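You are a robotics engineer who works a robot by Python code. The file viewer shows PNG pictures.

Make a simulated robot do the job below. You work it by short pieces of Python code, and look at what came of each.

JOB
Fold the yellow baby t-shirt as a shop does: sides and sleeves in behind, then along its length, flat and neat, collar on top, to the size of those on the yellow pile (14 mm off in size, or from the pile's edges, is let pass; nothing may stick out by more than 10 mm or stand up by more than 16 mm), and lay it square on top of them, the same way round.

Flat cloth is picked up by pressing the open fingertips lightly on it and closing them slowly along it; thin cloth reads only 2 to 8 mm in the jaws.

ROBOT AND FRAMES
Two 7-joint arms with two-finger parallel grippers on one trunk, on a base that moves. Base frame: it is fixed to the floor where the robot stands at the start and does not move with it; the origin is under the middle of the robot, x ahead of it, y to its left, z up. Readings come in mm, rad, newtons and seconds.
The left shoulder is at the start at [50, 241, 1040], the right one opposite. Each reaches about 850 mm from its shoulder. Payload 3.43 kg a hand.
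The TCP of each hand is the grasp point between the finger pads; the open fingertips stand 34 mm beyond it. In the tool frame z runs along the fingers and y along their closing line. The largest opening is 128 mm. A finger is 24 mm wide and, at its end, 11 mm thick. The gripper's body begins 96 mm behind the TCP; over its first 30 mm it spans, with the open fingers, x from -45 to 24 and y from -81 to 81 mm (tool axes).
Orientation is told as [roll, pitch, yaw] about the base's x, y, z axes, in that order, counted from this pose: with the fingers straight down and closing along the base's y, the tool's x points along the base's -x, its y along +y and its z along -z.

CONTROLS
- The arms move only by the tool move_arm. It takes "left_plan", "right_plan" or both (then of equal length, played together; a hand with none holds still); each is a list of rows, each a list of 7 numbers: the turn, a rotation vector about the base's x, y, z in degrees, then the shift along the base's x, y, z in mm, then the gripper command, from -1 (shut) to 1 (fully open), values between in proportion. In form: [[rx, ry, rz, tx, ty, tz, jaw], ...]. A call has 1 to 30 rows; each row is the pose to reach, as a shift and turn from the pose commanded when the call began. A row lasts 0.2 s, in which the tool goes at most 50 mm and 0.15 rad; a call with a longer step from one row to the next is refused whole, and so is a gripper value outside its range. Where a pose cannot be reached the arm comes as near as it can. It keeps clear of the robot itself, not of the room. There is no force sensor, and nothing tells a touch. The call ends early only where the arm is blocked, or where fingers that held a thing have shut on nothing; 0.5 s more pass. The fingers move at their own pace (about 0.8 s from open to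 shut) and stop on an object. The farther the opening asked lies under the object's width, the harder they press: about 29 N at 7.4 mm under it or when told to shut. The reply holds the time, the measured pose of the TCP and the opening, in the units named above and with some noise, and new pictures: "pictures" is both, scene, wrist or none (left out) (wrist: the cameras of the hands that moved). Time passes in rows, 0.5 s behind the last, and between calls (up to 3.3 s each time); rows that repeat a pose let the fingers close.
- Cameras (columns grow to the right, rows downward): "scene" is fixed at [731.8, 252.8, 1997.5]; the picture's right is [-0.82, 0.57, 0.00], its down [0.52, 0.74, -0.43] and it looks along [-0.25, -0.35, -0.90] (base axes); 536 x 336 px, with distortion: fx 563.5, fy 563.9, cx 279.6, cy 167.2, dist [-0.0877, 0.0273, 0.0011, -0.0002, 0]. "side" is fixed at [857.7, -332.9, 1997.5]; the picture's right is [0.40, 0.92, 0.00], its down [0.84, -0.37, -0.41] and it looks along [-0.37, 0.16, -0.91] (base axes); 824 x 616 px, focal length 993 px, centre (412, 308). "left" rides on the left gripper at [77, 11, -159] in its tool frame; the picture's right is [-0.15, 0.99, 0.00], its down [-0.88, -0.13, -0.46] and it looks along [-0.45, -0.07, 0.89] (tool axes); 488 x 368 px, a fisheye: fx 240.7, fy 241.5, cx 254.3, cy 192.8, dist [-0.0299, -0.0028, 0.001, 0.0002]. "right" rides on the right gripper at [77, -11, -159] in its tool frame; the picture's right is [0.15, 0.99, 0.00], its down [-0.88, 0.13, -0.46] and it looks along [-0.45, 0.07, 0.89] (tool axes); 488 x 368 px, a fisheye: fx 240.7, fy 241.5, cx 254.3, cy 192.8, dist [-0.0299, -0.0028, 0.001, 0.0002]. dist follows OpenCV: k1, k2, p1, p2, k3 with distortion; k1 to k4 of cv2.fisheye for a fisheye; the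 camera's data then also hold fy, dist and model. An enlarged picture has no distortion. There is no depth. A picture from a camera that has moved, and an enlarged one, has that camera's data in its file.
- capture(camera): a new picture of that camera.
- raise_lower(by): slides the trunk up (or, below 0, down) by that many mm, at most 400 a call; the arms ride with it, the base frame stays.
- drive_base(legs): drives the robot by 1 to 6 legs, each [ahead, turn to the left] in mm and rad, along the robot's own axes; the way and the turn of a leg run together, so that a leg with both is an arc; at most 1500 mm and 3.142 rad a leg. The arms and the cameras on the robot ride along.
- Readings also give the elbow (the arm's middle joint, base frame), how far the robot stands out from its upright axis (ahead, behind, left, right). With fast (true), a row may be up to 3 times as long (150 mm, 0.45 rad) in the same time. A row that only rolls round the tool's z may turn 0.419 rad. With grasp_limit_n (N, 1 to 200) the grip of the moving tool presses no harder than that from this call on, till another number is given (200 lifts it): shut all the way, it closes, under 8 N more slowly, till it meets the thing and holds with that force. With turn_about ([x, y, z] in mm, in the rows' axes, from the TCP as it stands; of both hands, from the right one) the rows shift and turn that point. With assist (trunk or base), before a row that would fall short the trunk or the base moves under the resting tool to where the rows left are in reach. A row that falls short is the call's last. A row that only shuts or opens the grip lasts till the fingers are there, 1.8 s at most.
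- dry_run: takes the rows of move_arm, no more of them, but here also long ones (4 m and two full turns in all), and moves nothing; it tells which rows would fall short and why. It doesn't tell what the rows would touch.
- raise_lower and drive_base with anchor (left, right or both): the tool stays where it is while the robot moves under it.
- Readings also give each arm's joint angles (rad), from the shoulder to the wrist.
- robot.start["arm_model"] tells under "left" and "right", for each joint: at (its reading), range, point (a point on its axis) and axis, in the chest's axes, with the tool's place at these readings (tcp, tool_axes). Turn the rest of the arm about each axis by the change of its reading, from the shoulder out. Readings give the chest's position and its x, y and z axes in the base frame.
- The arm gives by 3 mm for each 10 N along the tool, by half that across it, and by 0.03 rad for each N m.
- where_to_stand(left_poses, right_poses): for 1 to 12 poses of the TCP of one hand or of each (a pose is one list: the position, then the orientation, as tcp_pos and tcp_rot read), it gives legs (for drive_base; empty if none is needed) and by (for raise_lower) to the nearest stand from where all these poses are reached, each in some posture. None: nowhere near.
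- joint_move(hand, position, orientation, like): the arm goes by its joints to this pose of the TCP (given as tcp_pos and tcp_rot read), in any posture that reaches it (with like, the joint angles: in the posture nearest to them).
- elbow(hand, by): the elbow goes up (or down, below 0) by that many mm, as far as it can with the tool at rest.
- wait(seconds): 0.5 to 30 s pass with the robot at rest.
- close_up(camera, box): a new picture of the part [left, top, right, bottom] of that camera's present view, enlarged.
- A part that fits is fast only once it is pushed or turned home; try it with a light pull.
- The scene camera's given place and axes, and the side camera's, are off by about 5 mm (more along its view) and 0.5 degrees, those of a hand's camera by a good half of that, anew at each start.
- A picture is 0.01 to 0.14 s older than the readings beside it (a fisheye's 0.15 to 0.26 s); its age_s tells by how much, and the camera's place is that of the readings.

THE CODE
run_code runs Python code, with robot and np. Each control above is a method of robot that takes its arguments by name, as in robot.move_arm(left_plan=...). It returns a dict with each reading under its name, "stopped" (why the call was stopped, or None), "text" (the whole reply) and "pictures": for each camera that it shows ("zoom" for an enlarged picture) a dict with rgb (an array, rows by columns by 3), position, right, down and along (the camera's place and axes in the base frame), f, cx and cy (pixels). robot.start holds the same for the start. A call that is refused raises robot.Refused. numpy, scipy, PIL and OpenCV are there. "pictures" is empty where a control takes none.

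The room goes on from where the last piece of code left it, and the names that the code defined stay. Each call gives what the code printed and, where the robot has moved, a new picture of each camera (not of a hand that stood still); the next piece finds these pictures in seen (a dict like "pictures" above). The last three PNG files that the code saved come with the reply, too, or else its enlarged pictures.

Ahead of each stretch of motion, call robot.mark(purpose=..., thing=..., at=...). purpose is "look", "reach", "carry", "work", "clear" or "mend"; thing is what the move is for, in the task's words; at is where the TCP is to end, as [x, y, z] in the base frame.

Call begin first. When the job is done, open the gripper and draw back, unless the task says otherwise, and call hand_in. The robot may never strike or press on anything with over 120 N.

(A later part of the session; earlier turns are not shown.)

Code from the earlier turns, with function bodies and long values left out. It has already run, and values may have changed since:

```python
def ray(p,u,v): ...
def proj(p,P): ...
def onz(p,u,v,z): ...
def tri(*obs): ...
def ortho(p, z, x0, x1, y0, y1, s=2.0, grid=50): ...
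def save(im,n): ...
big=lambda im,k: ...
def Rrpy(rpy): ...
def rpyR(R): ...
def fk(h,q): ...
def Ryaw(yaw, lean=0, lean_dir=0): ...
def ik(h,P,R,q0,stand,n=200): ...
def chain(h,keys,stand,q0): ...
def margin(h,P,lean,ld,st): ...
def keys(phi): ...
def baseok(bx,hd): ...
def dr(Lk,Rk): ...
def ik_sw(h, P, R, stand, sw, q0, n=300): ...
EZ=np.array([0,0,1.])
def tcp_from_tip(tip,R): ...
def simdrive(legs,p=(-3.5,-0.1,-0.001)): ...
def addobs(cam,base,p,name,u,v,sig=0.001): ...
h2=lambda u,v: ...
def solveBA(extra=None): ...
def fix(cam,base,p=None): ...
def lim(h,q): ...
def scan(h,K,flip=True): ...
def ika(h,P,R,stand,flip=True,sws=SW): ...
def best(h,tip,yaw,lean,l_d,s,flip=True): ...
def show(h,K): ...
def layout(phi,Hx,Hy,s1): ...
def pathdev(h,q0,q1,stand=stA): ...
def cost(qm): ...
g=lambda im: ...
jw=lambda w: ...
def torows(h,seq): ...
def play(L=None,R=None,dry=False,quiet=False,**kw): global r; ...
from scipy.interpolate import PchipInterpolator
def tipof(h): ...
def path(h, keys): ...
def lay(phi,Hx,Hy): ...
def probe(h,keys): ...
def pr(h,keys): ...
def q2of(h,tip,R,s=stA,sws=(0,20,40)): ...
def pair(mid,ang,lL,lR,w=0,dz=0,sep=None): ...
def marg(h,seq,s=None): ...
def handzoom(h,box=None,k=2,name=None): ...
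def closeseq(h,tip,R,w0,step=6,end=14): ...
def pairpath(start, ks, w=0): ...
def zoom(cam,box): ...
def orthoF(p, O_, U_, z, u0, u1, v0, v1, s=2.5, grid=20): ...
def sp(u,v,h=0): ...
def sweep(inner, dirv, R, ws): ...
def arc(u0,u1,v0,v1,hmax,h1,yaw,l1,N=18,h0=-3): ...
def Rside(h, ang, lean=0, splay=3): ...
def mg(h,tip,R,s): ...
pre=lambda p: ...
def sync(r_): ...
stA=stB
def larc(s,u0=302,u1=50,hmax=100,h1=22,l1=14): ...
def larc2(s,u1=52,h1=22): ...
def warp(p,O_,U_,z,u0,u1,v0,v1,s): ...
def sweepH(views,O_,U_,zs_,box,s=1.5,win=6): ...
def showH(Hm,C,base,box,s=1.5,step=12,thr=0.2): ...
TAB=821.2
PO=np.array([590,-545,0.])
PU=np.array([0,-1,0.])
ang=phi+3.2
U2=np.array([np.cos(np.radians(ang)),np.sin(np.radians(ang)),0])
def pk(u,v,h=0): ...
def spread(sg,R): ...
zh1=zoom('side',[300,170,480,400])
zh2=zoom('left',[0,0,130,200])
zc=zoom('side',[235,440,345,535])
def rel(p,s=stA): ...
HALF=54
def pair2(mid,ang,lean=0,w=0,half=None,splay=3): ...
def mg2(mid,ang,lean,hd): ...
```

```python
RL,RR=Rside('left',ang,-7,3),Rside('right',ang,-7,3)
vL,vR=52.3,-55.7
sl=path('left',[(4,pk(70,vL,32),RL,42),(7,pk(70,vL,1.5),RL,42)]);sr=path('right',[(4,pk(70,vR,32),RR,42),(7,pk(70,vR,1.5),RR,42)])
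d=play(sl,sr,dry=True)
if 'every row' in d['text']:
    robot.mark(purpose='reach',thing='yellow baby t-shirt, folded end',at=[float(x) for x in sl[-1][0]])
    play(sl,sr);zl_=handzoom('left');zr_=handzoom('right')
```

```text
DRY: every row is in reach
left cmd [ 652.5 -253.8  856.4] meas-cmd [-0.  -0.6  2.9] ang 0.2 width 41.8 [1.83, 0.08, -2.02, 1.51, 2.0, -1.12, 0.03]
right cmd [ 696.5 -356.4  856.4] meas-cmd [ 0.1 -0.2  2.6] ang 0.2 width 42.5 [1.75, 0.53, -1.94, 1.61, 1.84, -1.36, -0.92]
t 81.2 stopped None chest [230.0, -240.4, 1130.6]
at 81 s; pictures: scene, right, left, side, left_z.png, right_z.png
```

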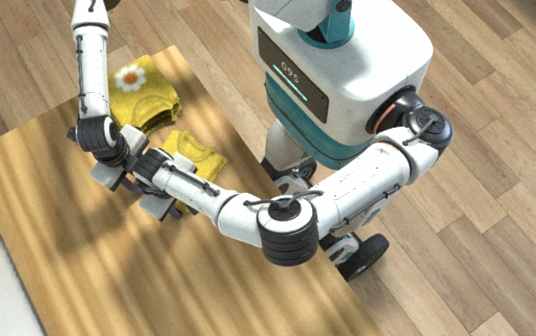

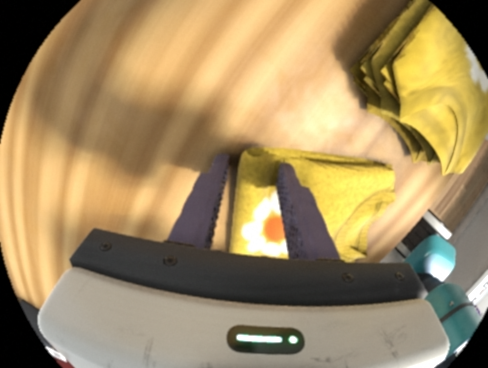

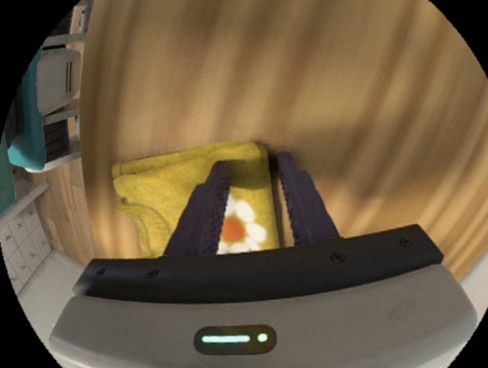

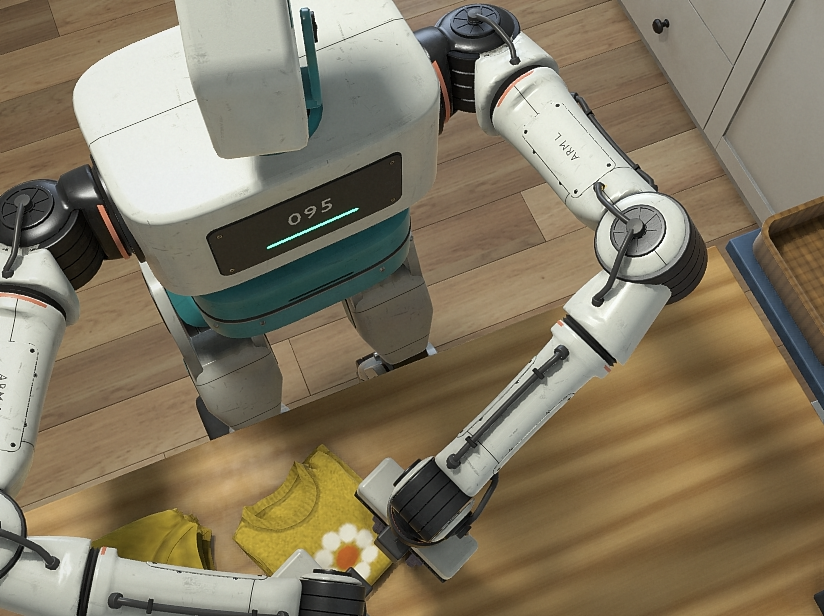

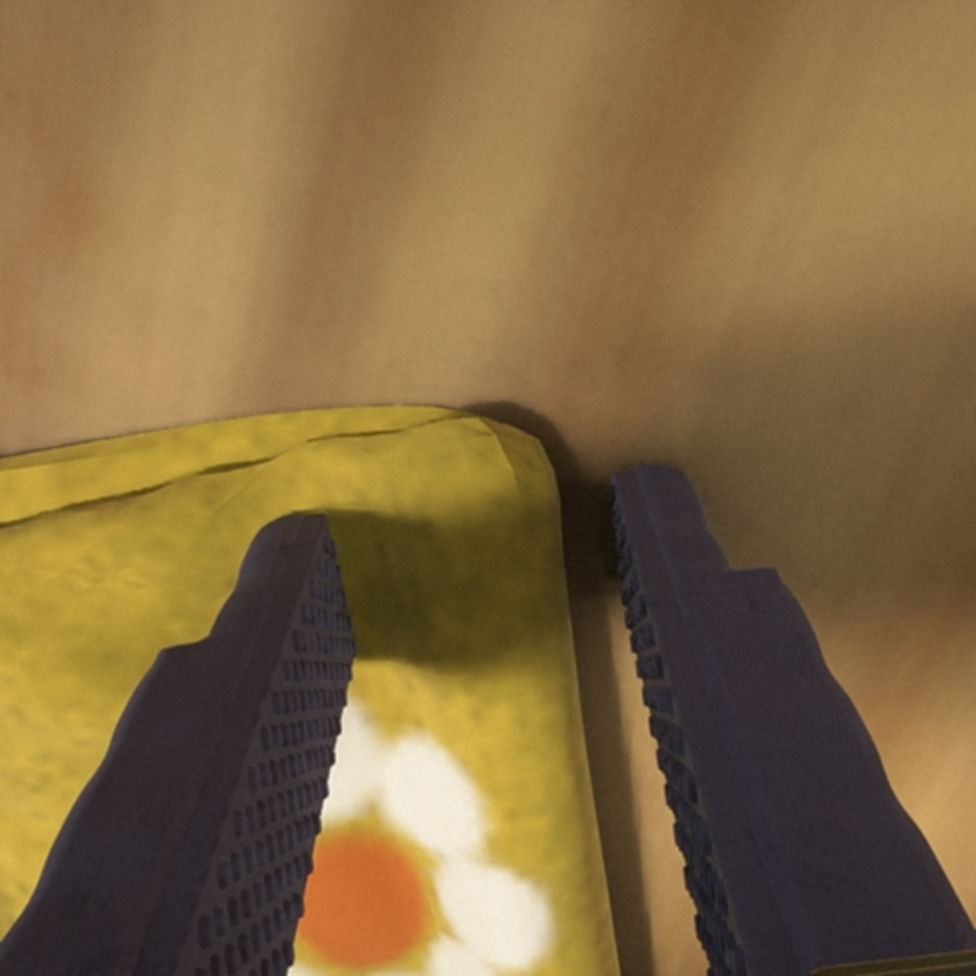

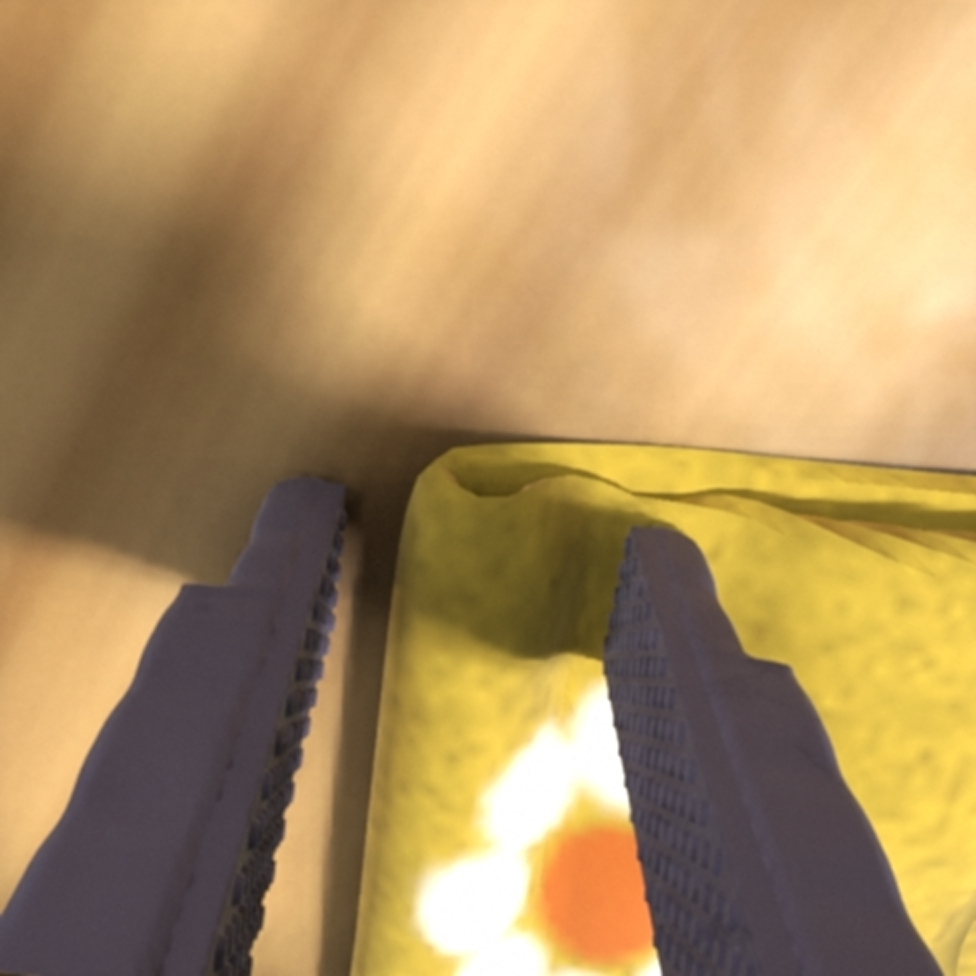

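```python
dv=U2*np.cos(np.radians(7))-EZ*np.sin(np.radians(7))
ws=[38.5,35,31.5,28,24.5,21,17.5,14,0,0]
def sweep2(inner,R): return [(np.array(inner)+dv*max(w,10)/2-34*R[:,2],R,float(w)) for w in ws]
robot.mark(purpose='work',thing='yellow baby t-shirt, pinch the folded end',at=[float(x) for x in pk(54,vL,38)])
play(sweep2(pk(49.2,vL,4.6),RL),sweep2(pk(49.2,vR,4.6),RR),grasp_limit_n=15)
zl_=handzoom('left');zr_=handzoom('right')
```

```text
left cmd [ 638.  -260.1  858.9] meas-cmd [ 0.  -0.2  2.6] ang 0.4 width 8.5 [1.84, 0.08, -2.01, 1.56, 1.99, -1.1, 0.09]
right cmd [ 681.9 -362.6  858.9] meas-cmd [0.7 0.6 3. ] ang 0.5 width 8.5 [1.76, 0.57, -1.94, 1.69, 1.83, -1.35, -0.88]
t 83.6 stopped None chest [229.9, -240.4, 1130.4]
at 84 s; pictures: scene, right, left, side, left_z.png, right_z.png
```

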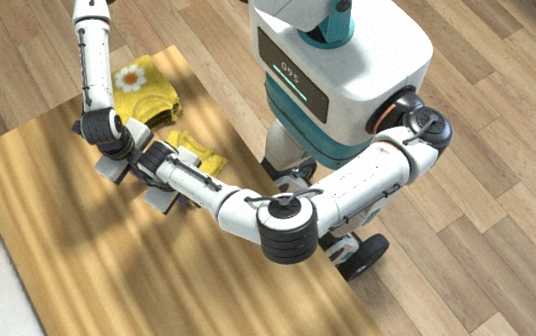

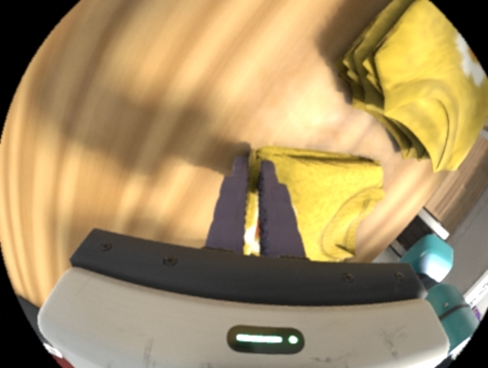

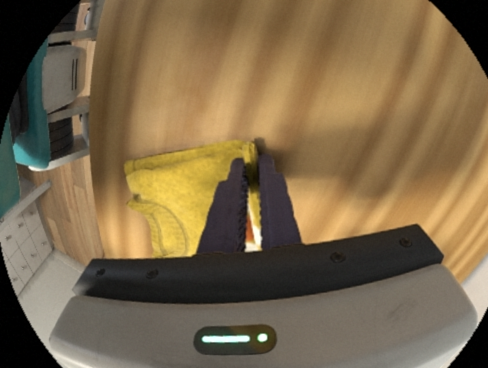

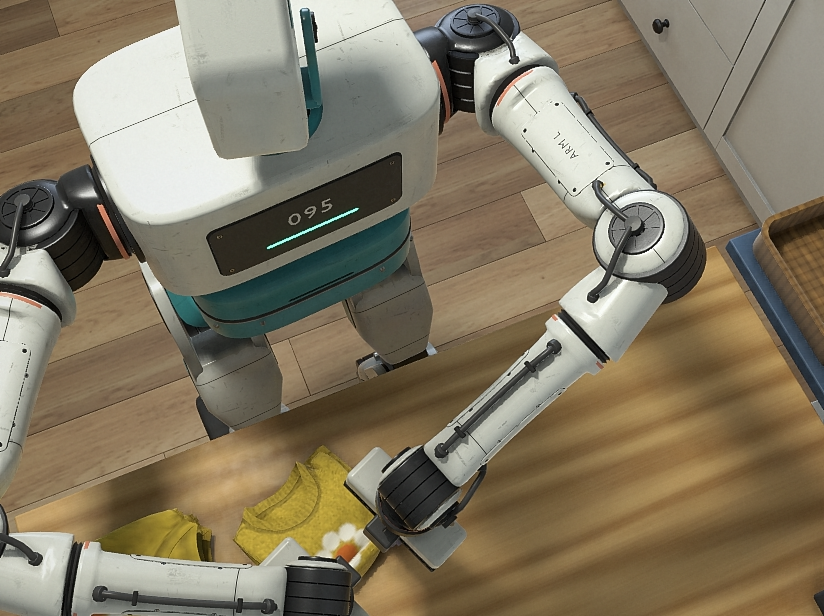

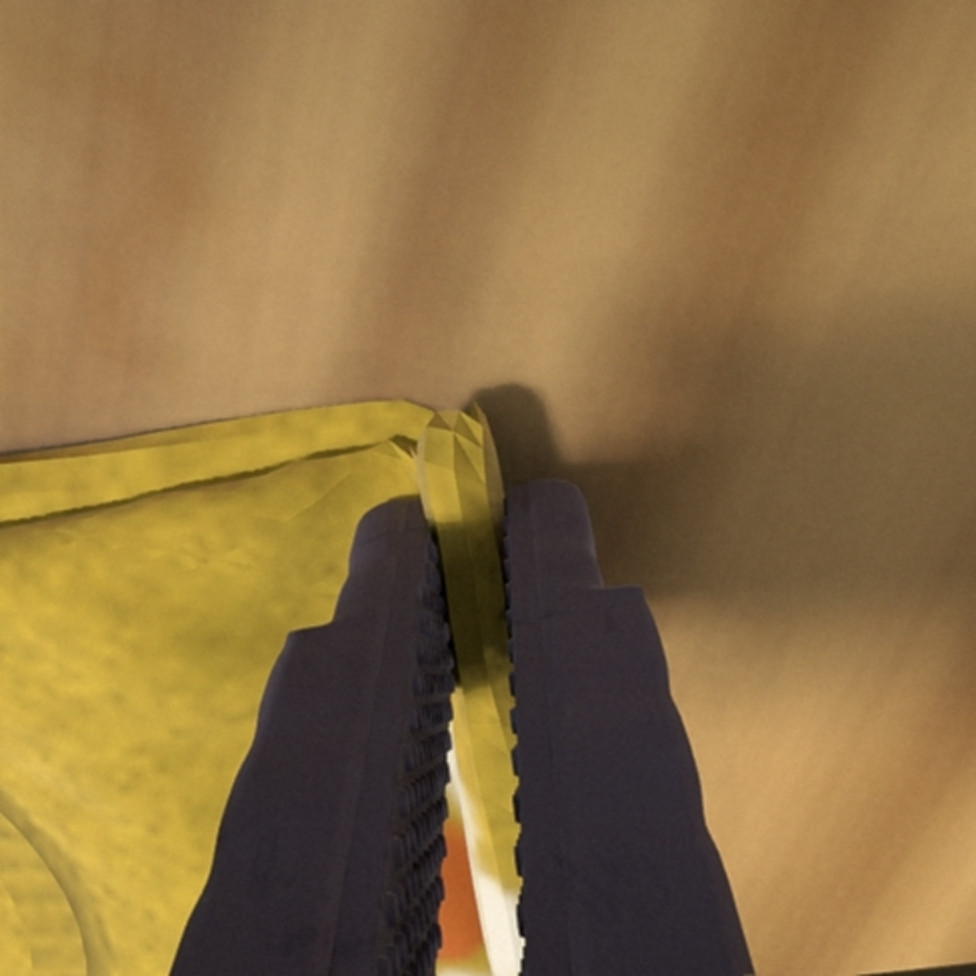

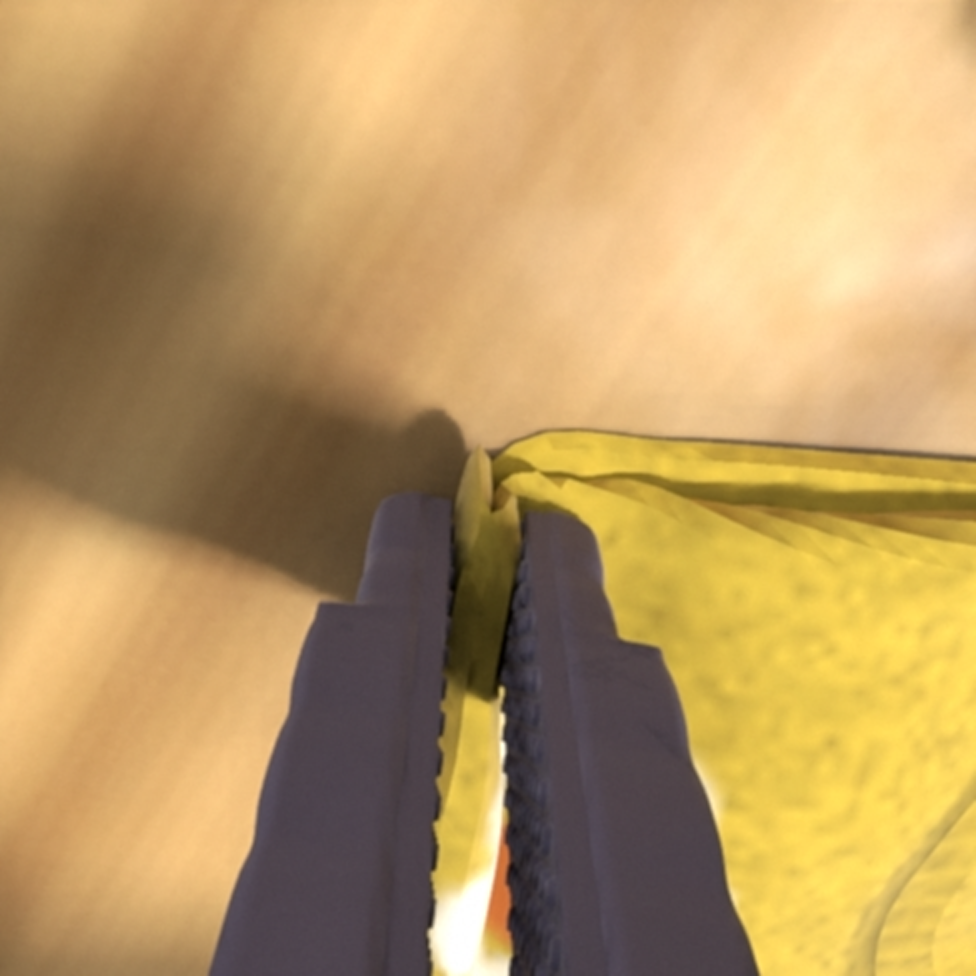

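```python
def pairpath2(start,ks,w=0):
    kk=[start]+ks;t=np.array([k[0] for k in kk],float)
    f=PchipInterpolator(t,np.array([np.r_[k[1],k[2:]] for k in kk],float));L_,R_=[],[]
    for i in range(1,int(t[-1])+1):
        v=f(i);l,rr=pair2(v[:3],v[3],v[4],w);L_.append(l);R_.append(rr)
    return L_,R_
m0=(tipof('left')+tipof('right'))/2;print(m0)
ks=[(2,m0+[0,0,14],ang,-7),(6,m0-12*U2+[0,0,85],ang,-4),(10,[622,-335,TAB+165],ang-6,0),(14,[611,-360,TAB+208],ang-30,0),(18,[605,-380,1040],-30,0)]
sl,sr=pairpath2((0,m0,ang,-7),ks)
print(marg('left',sl[::2]));print(marg('right',sr[::2]));d=play(sl,sr,dry=True)
if 'every row' in d['text']:
    robot.mark(purpose='carry',thing='folded yellow baby t-shirt',at=[644,-603,925])
    play(sl,sr);zl_=handzoom('left',[170,80,340,240]);zr_=handzoom('right',[170,80,340,240])
```

```text
[ 656.1 -313.   825.2]
0.44/2 0.44/2 0.43/2 0.41/2 0.38/2 0.35/2 0.30/2 0.25/2 0.19/2
0.62/6 0.60/6 0.59/3 0.60/3 0.58/6 0.54/6 0.51/4 0.46/4 0.41/4
DRY: every row is in reach
left cmd [ 632.9 -331.7 1074. ] meas-cmd [ 0.   0.1 -0.5] ang 0.3 width 7.0 [2.09, -0.13, -1.63, 1.2, 2.13, -1.6, -0.82]
right cmd [ 577.1 -428.3 1074. ] meas-cmd [ 0.1  0.2 -0.1] ang 0.3 width 7.0 [2.36, 0.95, -1.83, 2.13, 2.15, -1.63, 0.15]
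t 87.9 stopped None chest [230.7, -240.5, 1130.0]
at 88 s; pictures: scene, right, left, side, left_z.png, right_z.png
```

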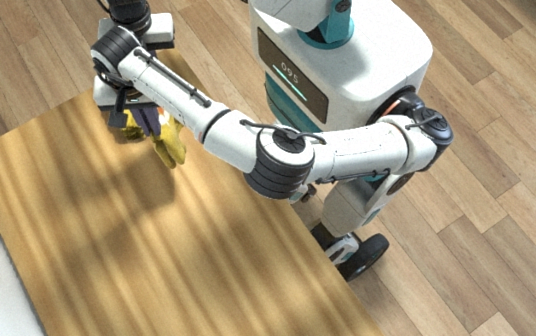

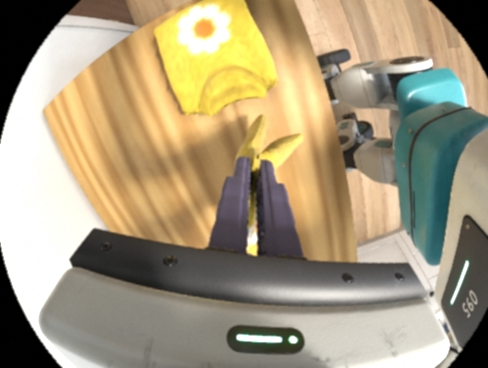

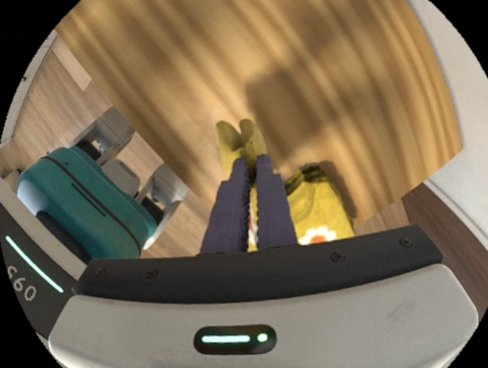

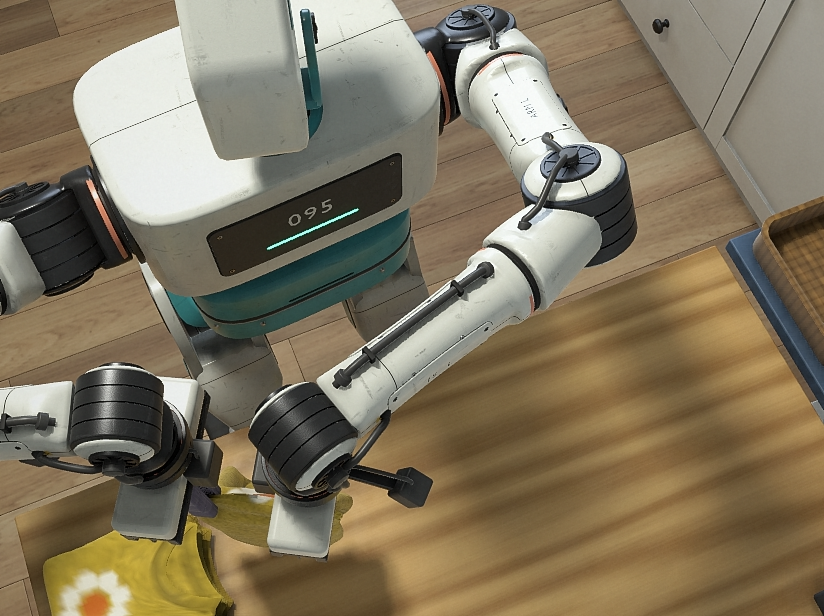

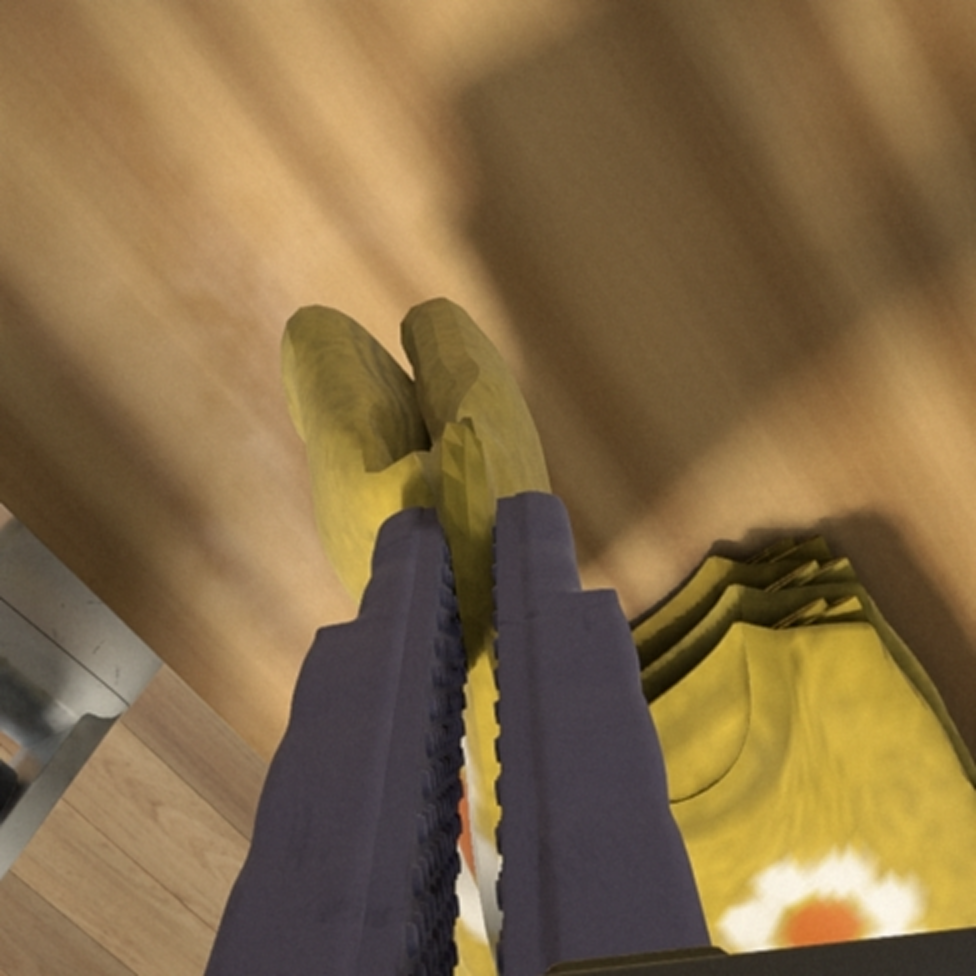

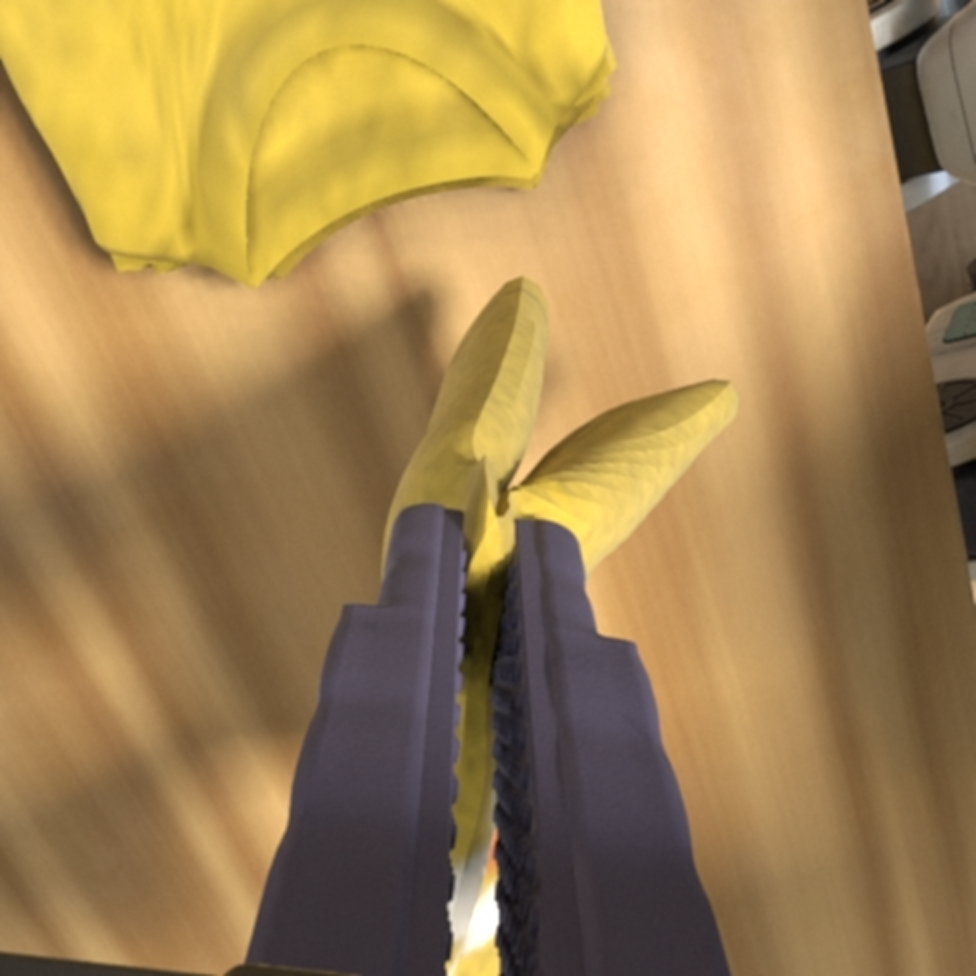

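```python
robot.mark(purpose='carry',thing='folded yellow baby t-shirt',at=[644,-603,925])
r=robot.drive_base(legs=[[0,float(np.radians(-50))]],anchor='both');print(r['text']);stA=sync(r);print(stA)
print(tipof('left'),tipof('right'),np.linalg.norm(tipof('left')-tipof('right')))
```

```text
time: 96.3
left_tcp_pos: [632.8, -333.0, 1074.1]
left_tcp_rot: [0.002, -0.056, -2.096]
left_width: 7.0
left_joint angles: [2.32, 1.014, -1.796, 2.094, 2.126, -1.684, -0.197]
left_elbow: [718.0, -38.0, 1249.0]
right_tcp_pos: [577.2, -429.2, 1073.7]
right_tcp_rot: [0.003, -0.054, 1.047]
right_width: 7.0
right_joint angles: [2.108, -0.133, -1.618, 1.271, 2.143, -1.571, -0.463]
right_elbow: [312.0, -592.0, 1285.0]
trunk travel left (down, up): [-301.0, 100.0]
robot x, y, heading: [232.6, -239.9, -0.818]
stands out: [450.0, 280.0, 560.0, 300.0]
chest position: [230.7, -240.5, 1129.7]
chest axes: [[0.6841, -0.7294, 0.0], [0.7294, 0.6841, -0.0001], [0.0001, 0.0001, 1.0]]
(230.7, -240.5, np.float64(-46.867947641701335), 1129.7)
[ 631.9 -334.7 1040.2] [ 578.  -427.6 1039.7] 107.37439549123056
at 96 s; pictures: scene, side
```

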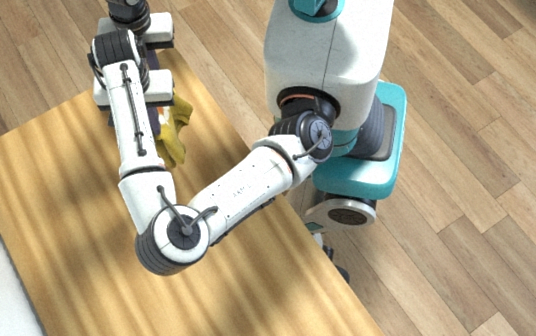

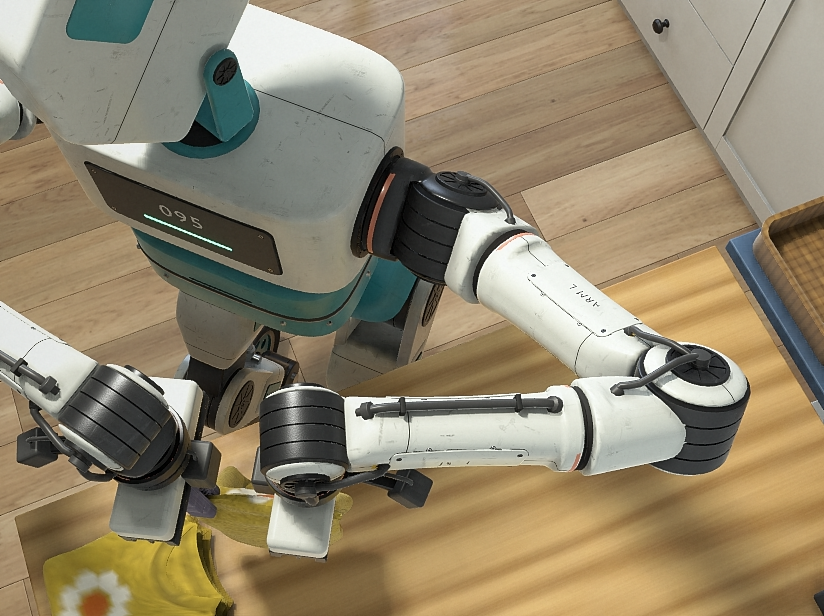

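```python
m0=(tipof('left')+tipof('right'))/2
ks=[(5,[598,-415,1032],-66,0),(9,[595,-450,1015],-90,1),(11,[594,-478,1000],-91.5,0),(15,[592.5,-540,954],-91.5,-5),(19,[591.3,-580,916],-91.5,-9),(23,[590.8,-597,893],-91.5,-10),(24,[590.8,-597,893],-91.5,-10)]
sl,sr=pairpath2((0,m0,-30.1,0),ks)
print(marg('left',sl[::2]));print(marg('right',sr[::2]));d=play(sl,sr,dry=True)
if 'every row' in d['text']:
    robot.mark(purpose='carry',thing='folded yellow baby t-shirt',at=[float(x) for x in sl[-1][0]])
    play(sl[:11],sr[:11]);zl_=handzoom('left',[140,60,340,240]);zr_=handzoom('right',[170,60,370,240])
```

```text
0.42/6 0.48/6 0.47/6 0.49/3 0.53/3 0.53/6 0.51/3 0.51/6 0.44/2 0.37/2 0.32/2 0.30/2
0.18/2 0.22/2 0.25/2 0.27/2 0.29/2 0.35/2 0.44/2 0.51/6 0.55/2 0.58/6 0.61/6 0.61/2
DRY: every row is in reach
left cmd [ 649.8 -479.5 1034. ] meas-cmd [-0.6 -0.1  0.2] ang 0.2 width 6.8 [2.0, 0.58, -1.73, 1.61, 1.99, -1.63, -1.33]
right cmd [ 538.2 -476.5 1034. ] meas-cmd [-0.2  0.   0. ] ang 0.3 width 6.8 [2.22, 0.04, -1.83, 1.57, 2.2, -1.34, 0.59]
t 99.3 stopped None chest [230.6, -240.4, 1130.1]
at 100 s; pictures: scene, right, left, side, left_z.png, right_z.png
```

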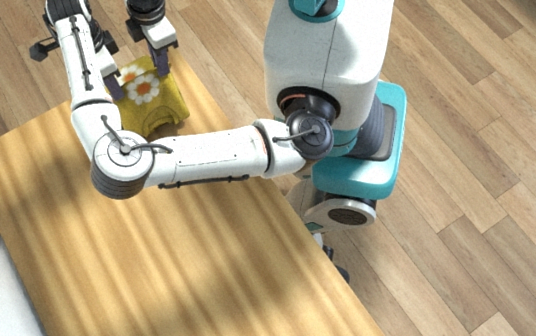

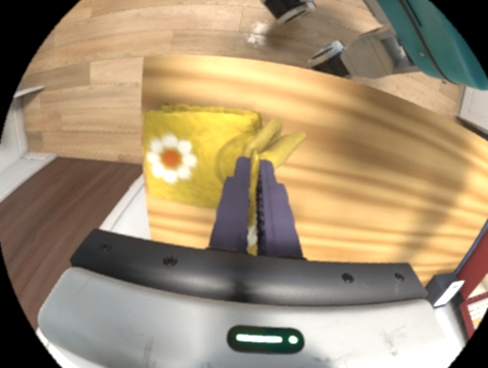

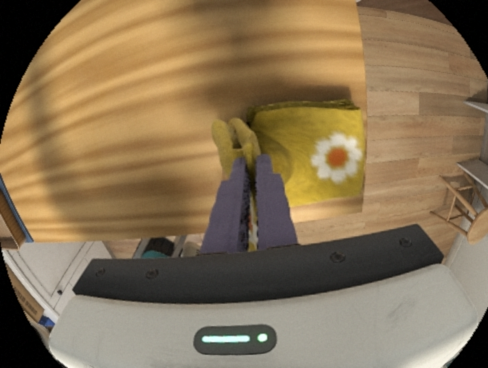

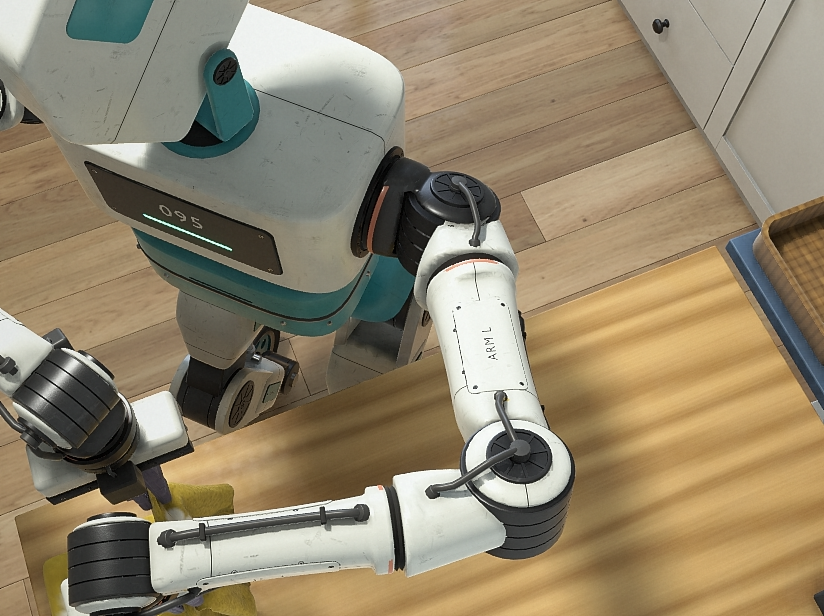

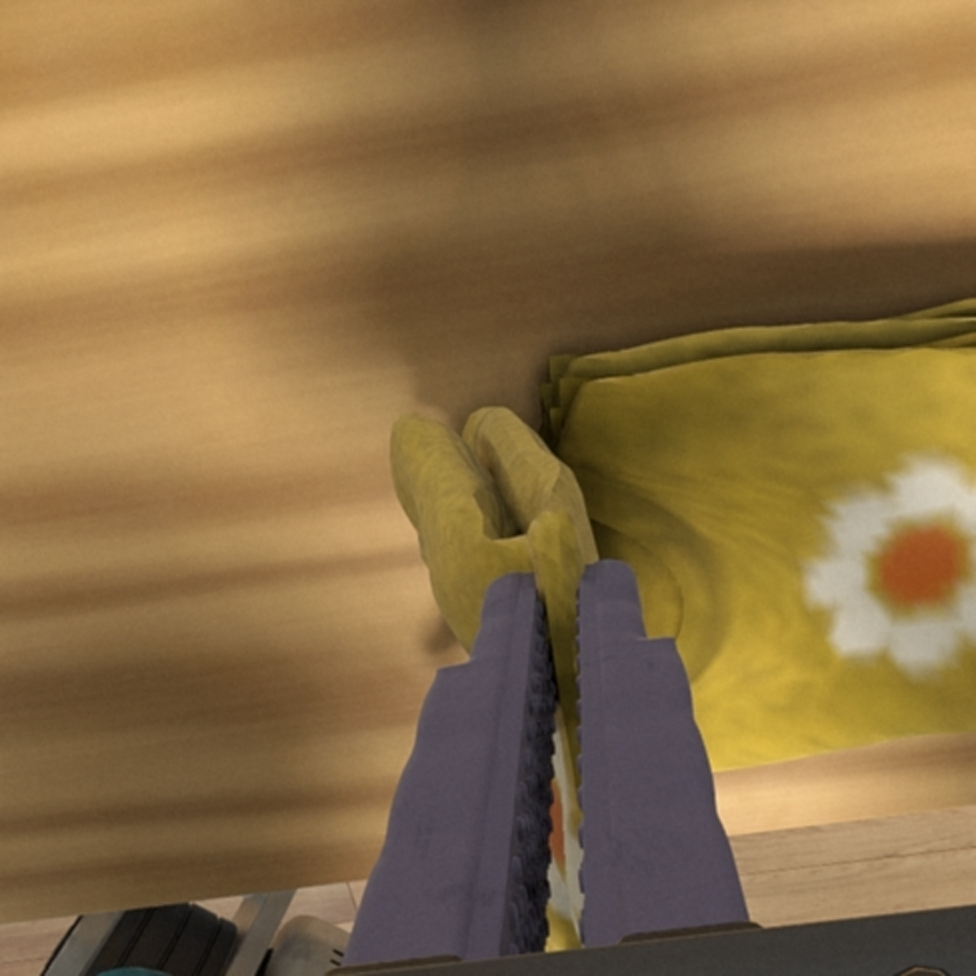

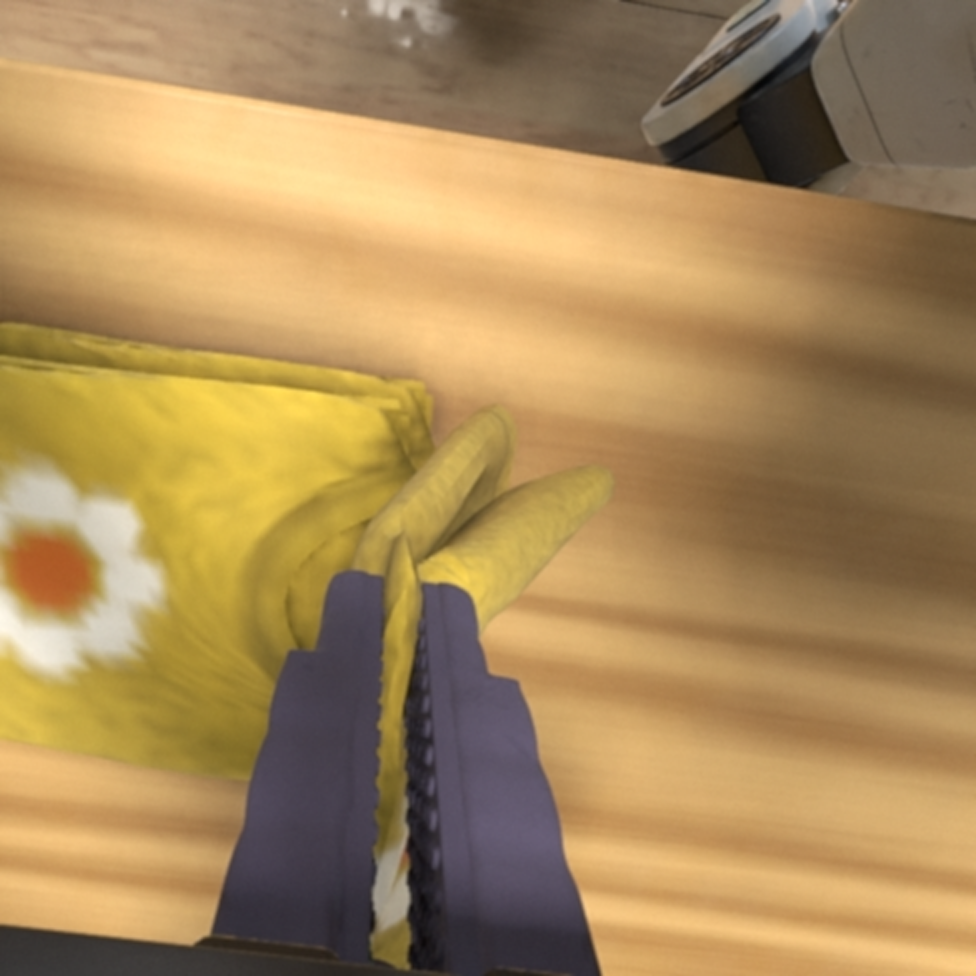

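```python
zl0=zoom('left',[215,85,385,225]);zr0=zoom('right',[125,90,295,225])
save(np.hstack([orthoF(z,PO,PU,872,-110,110,-95,95,s=2.5,grid=10) for z in (zl0,zr0)]),'a.png')
play(sl[11:],sr[11:])
zl_=zoom('left',[90,110,300,260]);zr_=zoom('right',[210,110,420,260]);za=zoom('scene',[85,35,195,150]);zd=zoom('side',[30,490,250,616])
save(np.hstack([zl_['rgb'],zr_['rgb']]),'b.png')
save(np.hstack([orthoF(z,PO,PU,882,-120,110,-100,100,s=2,grid=20) for z in (za,zd,zl_,zr_)]),'c.png')
```

```text
left cmd [ 646.4 -604.4  926.4] meas-cmd [-0.7  0.3  1. ] ang 0.3 width 7.0 [1.74, 0.02, -1.84, 0.82, 1.92, -1.67, -1.58]
right cmd [ 534.9 -601.4  926.4] meas-cmd [-0.4  0.9  1. ] ang 0.4 width 6.8 [1.93, 0.29, -1.98, 1.49, 2.11, -1.21, 0.24]
t 103.1 stopped None chest [230.3, -240.2, 1129.8]
at 103 s; pictures: scene, right, left, side, a.png, b.png, c.png
```

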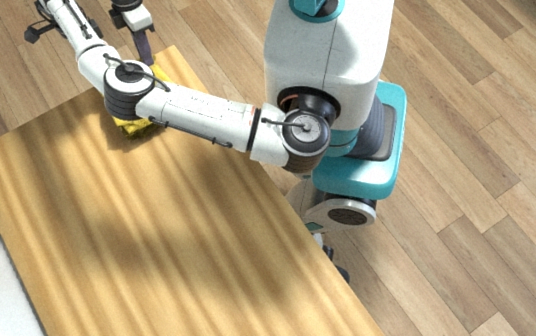

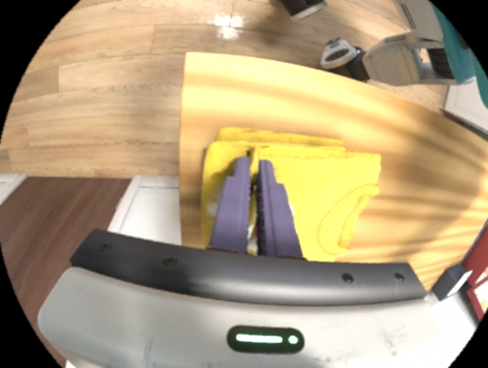

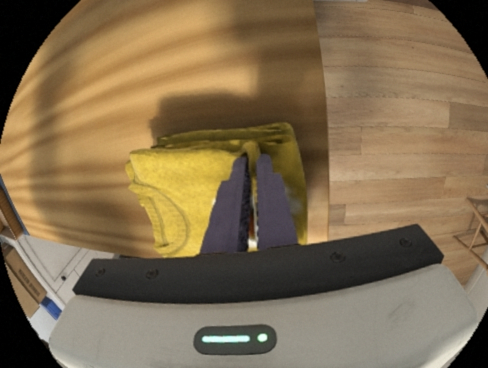

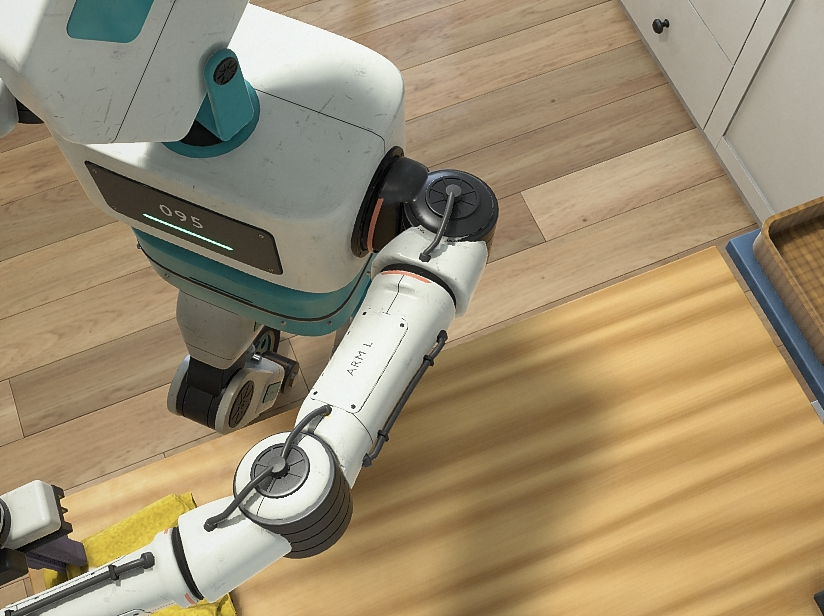

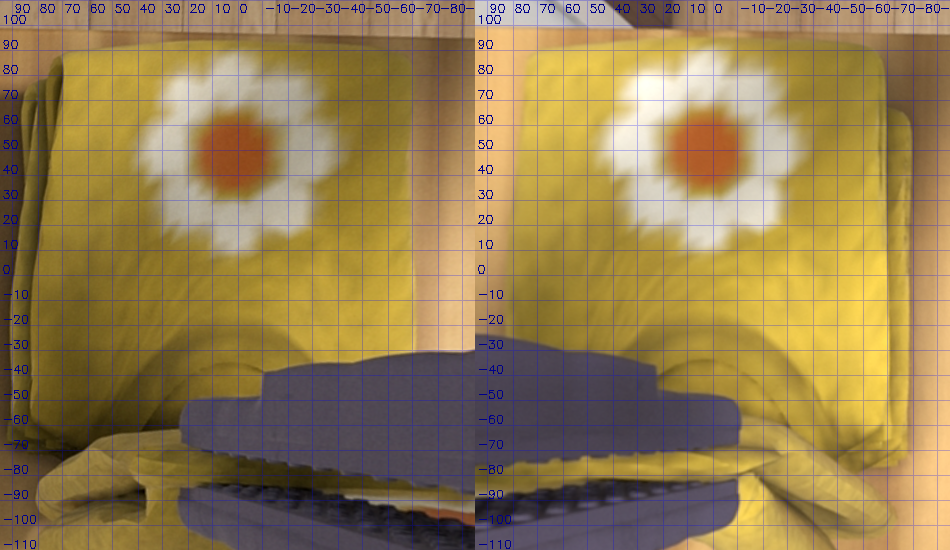

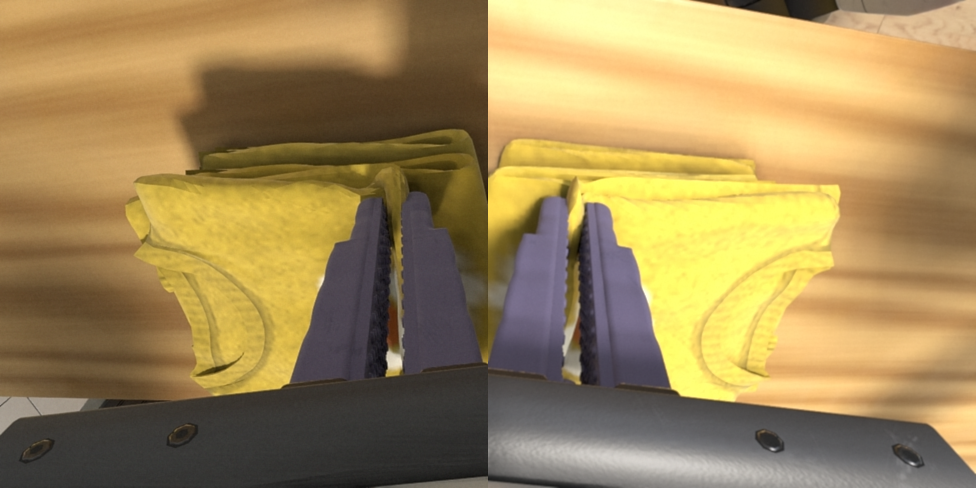

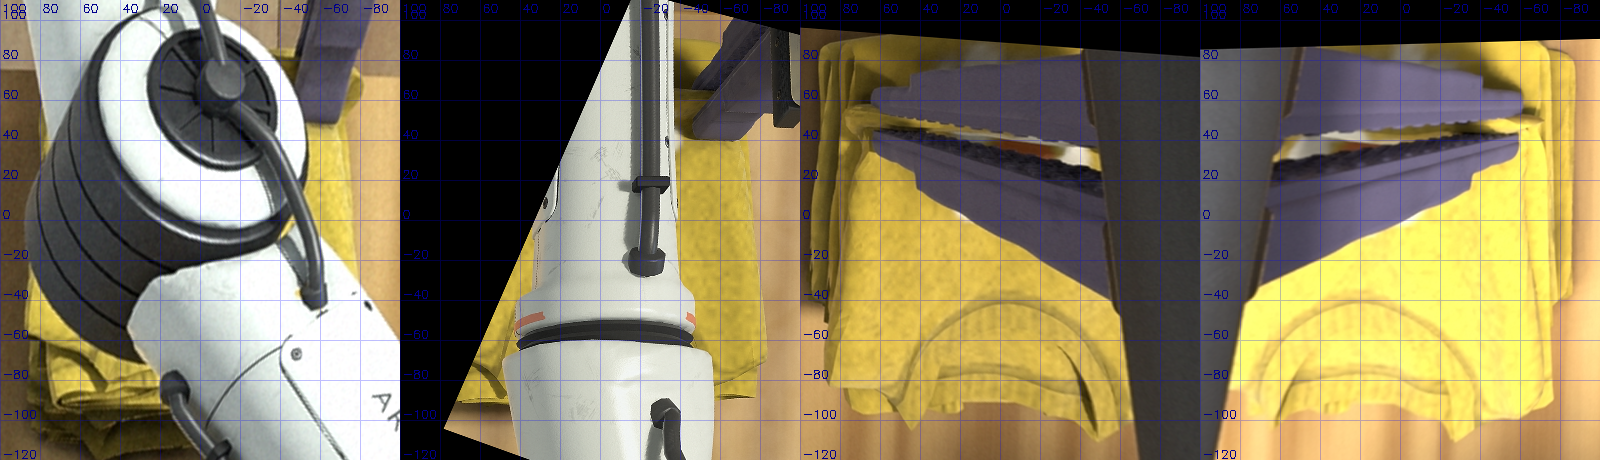

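```python
zl_=zoom('left',[115,115,265,260]);zr_=zoom('right',[250,120,400,265]);zd=zoom('side',[130,480,250,616])
save(big(zl_['rgb'],2),'a.png');save(big(zr_['rgb'],2),'b.png');save(zd['rgb'],'c.png')
pbox=(-110,105,-95,95)
Hm,C=sweepH([zl_,zr_,zd,za],PO,PU,np.arange(870,925,1.0),pbox);showH(Hm,C,876,pbox)
```

```text
u\v    87   75   63   51   39   27   15    3   -9  -21  -33  -45  -57  -69  -81  -93
  97    .    .    .    .    .    .    .    .    .    .    .    .    .    .    .    .
  85    .    .    .    .    .    .    .    .    .    .    .    .    .    .    .    .
  73    .    .    .    .    .    .    .    .    .    .    .    .    .    .    .    .
  61    .    .    .    .    .    .    .    .    .    .    .    .    .    .    .    .
  49    .    .    .    .    .    .    .    .    .    .    .    .    .    .    .    .
  37    .    .    .    .    .    .    .    .    .    .    .    .    .    .    .    .
  25    .    .    .    .    .    .    .    .    .    .    .    .    .    5    .    .
  13    .    .    .    .    .    .    .    .    .    .   -3    .    .    7    .    .
   1    .    .    .    .    .    .    .    .    .    .    .   27   29   29    8    .
 -11    .    .    .    .    .    .    .    .    .    .    .   26   30   30    9    .
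 -23    .    .    .   29    .   22   21   21    .    .    .   26   30   30   11    .
 -35    .    .    .    .   22   21   20   20    .    .    .   25    .   29   12    .
 -47   23    .    .   21   21   20    .    .    .    .    .    .    .   48    .    .
 -59   22   22   22   21   20    .   14   15    .    .    .    .    .    .    .    .
 -71    .   18    .   21    .   13   12   13    .    .    .   19    .    .    .    .
 -83    .   12   17   21    .    .   12    .    .    .    .    .    .    .    .    .
 -95    .   12   13    .    .    8    .    .    .    .    .    .    .    .    .    .
-107    .    .    .   -6   -6    .    .    .    .    .    .    .    .    .    .    .
at 103 s; pictures: a.png, b.png, c.png
```

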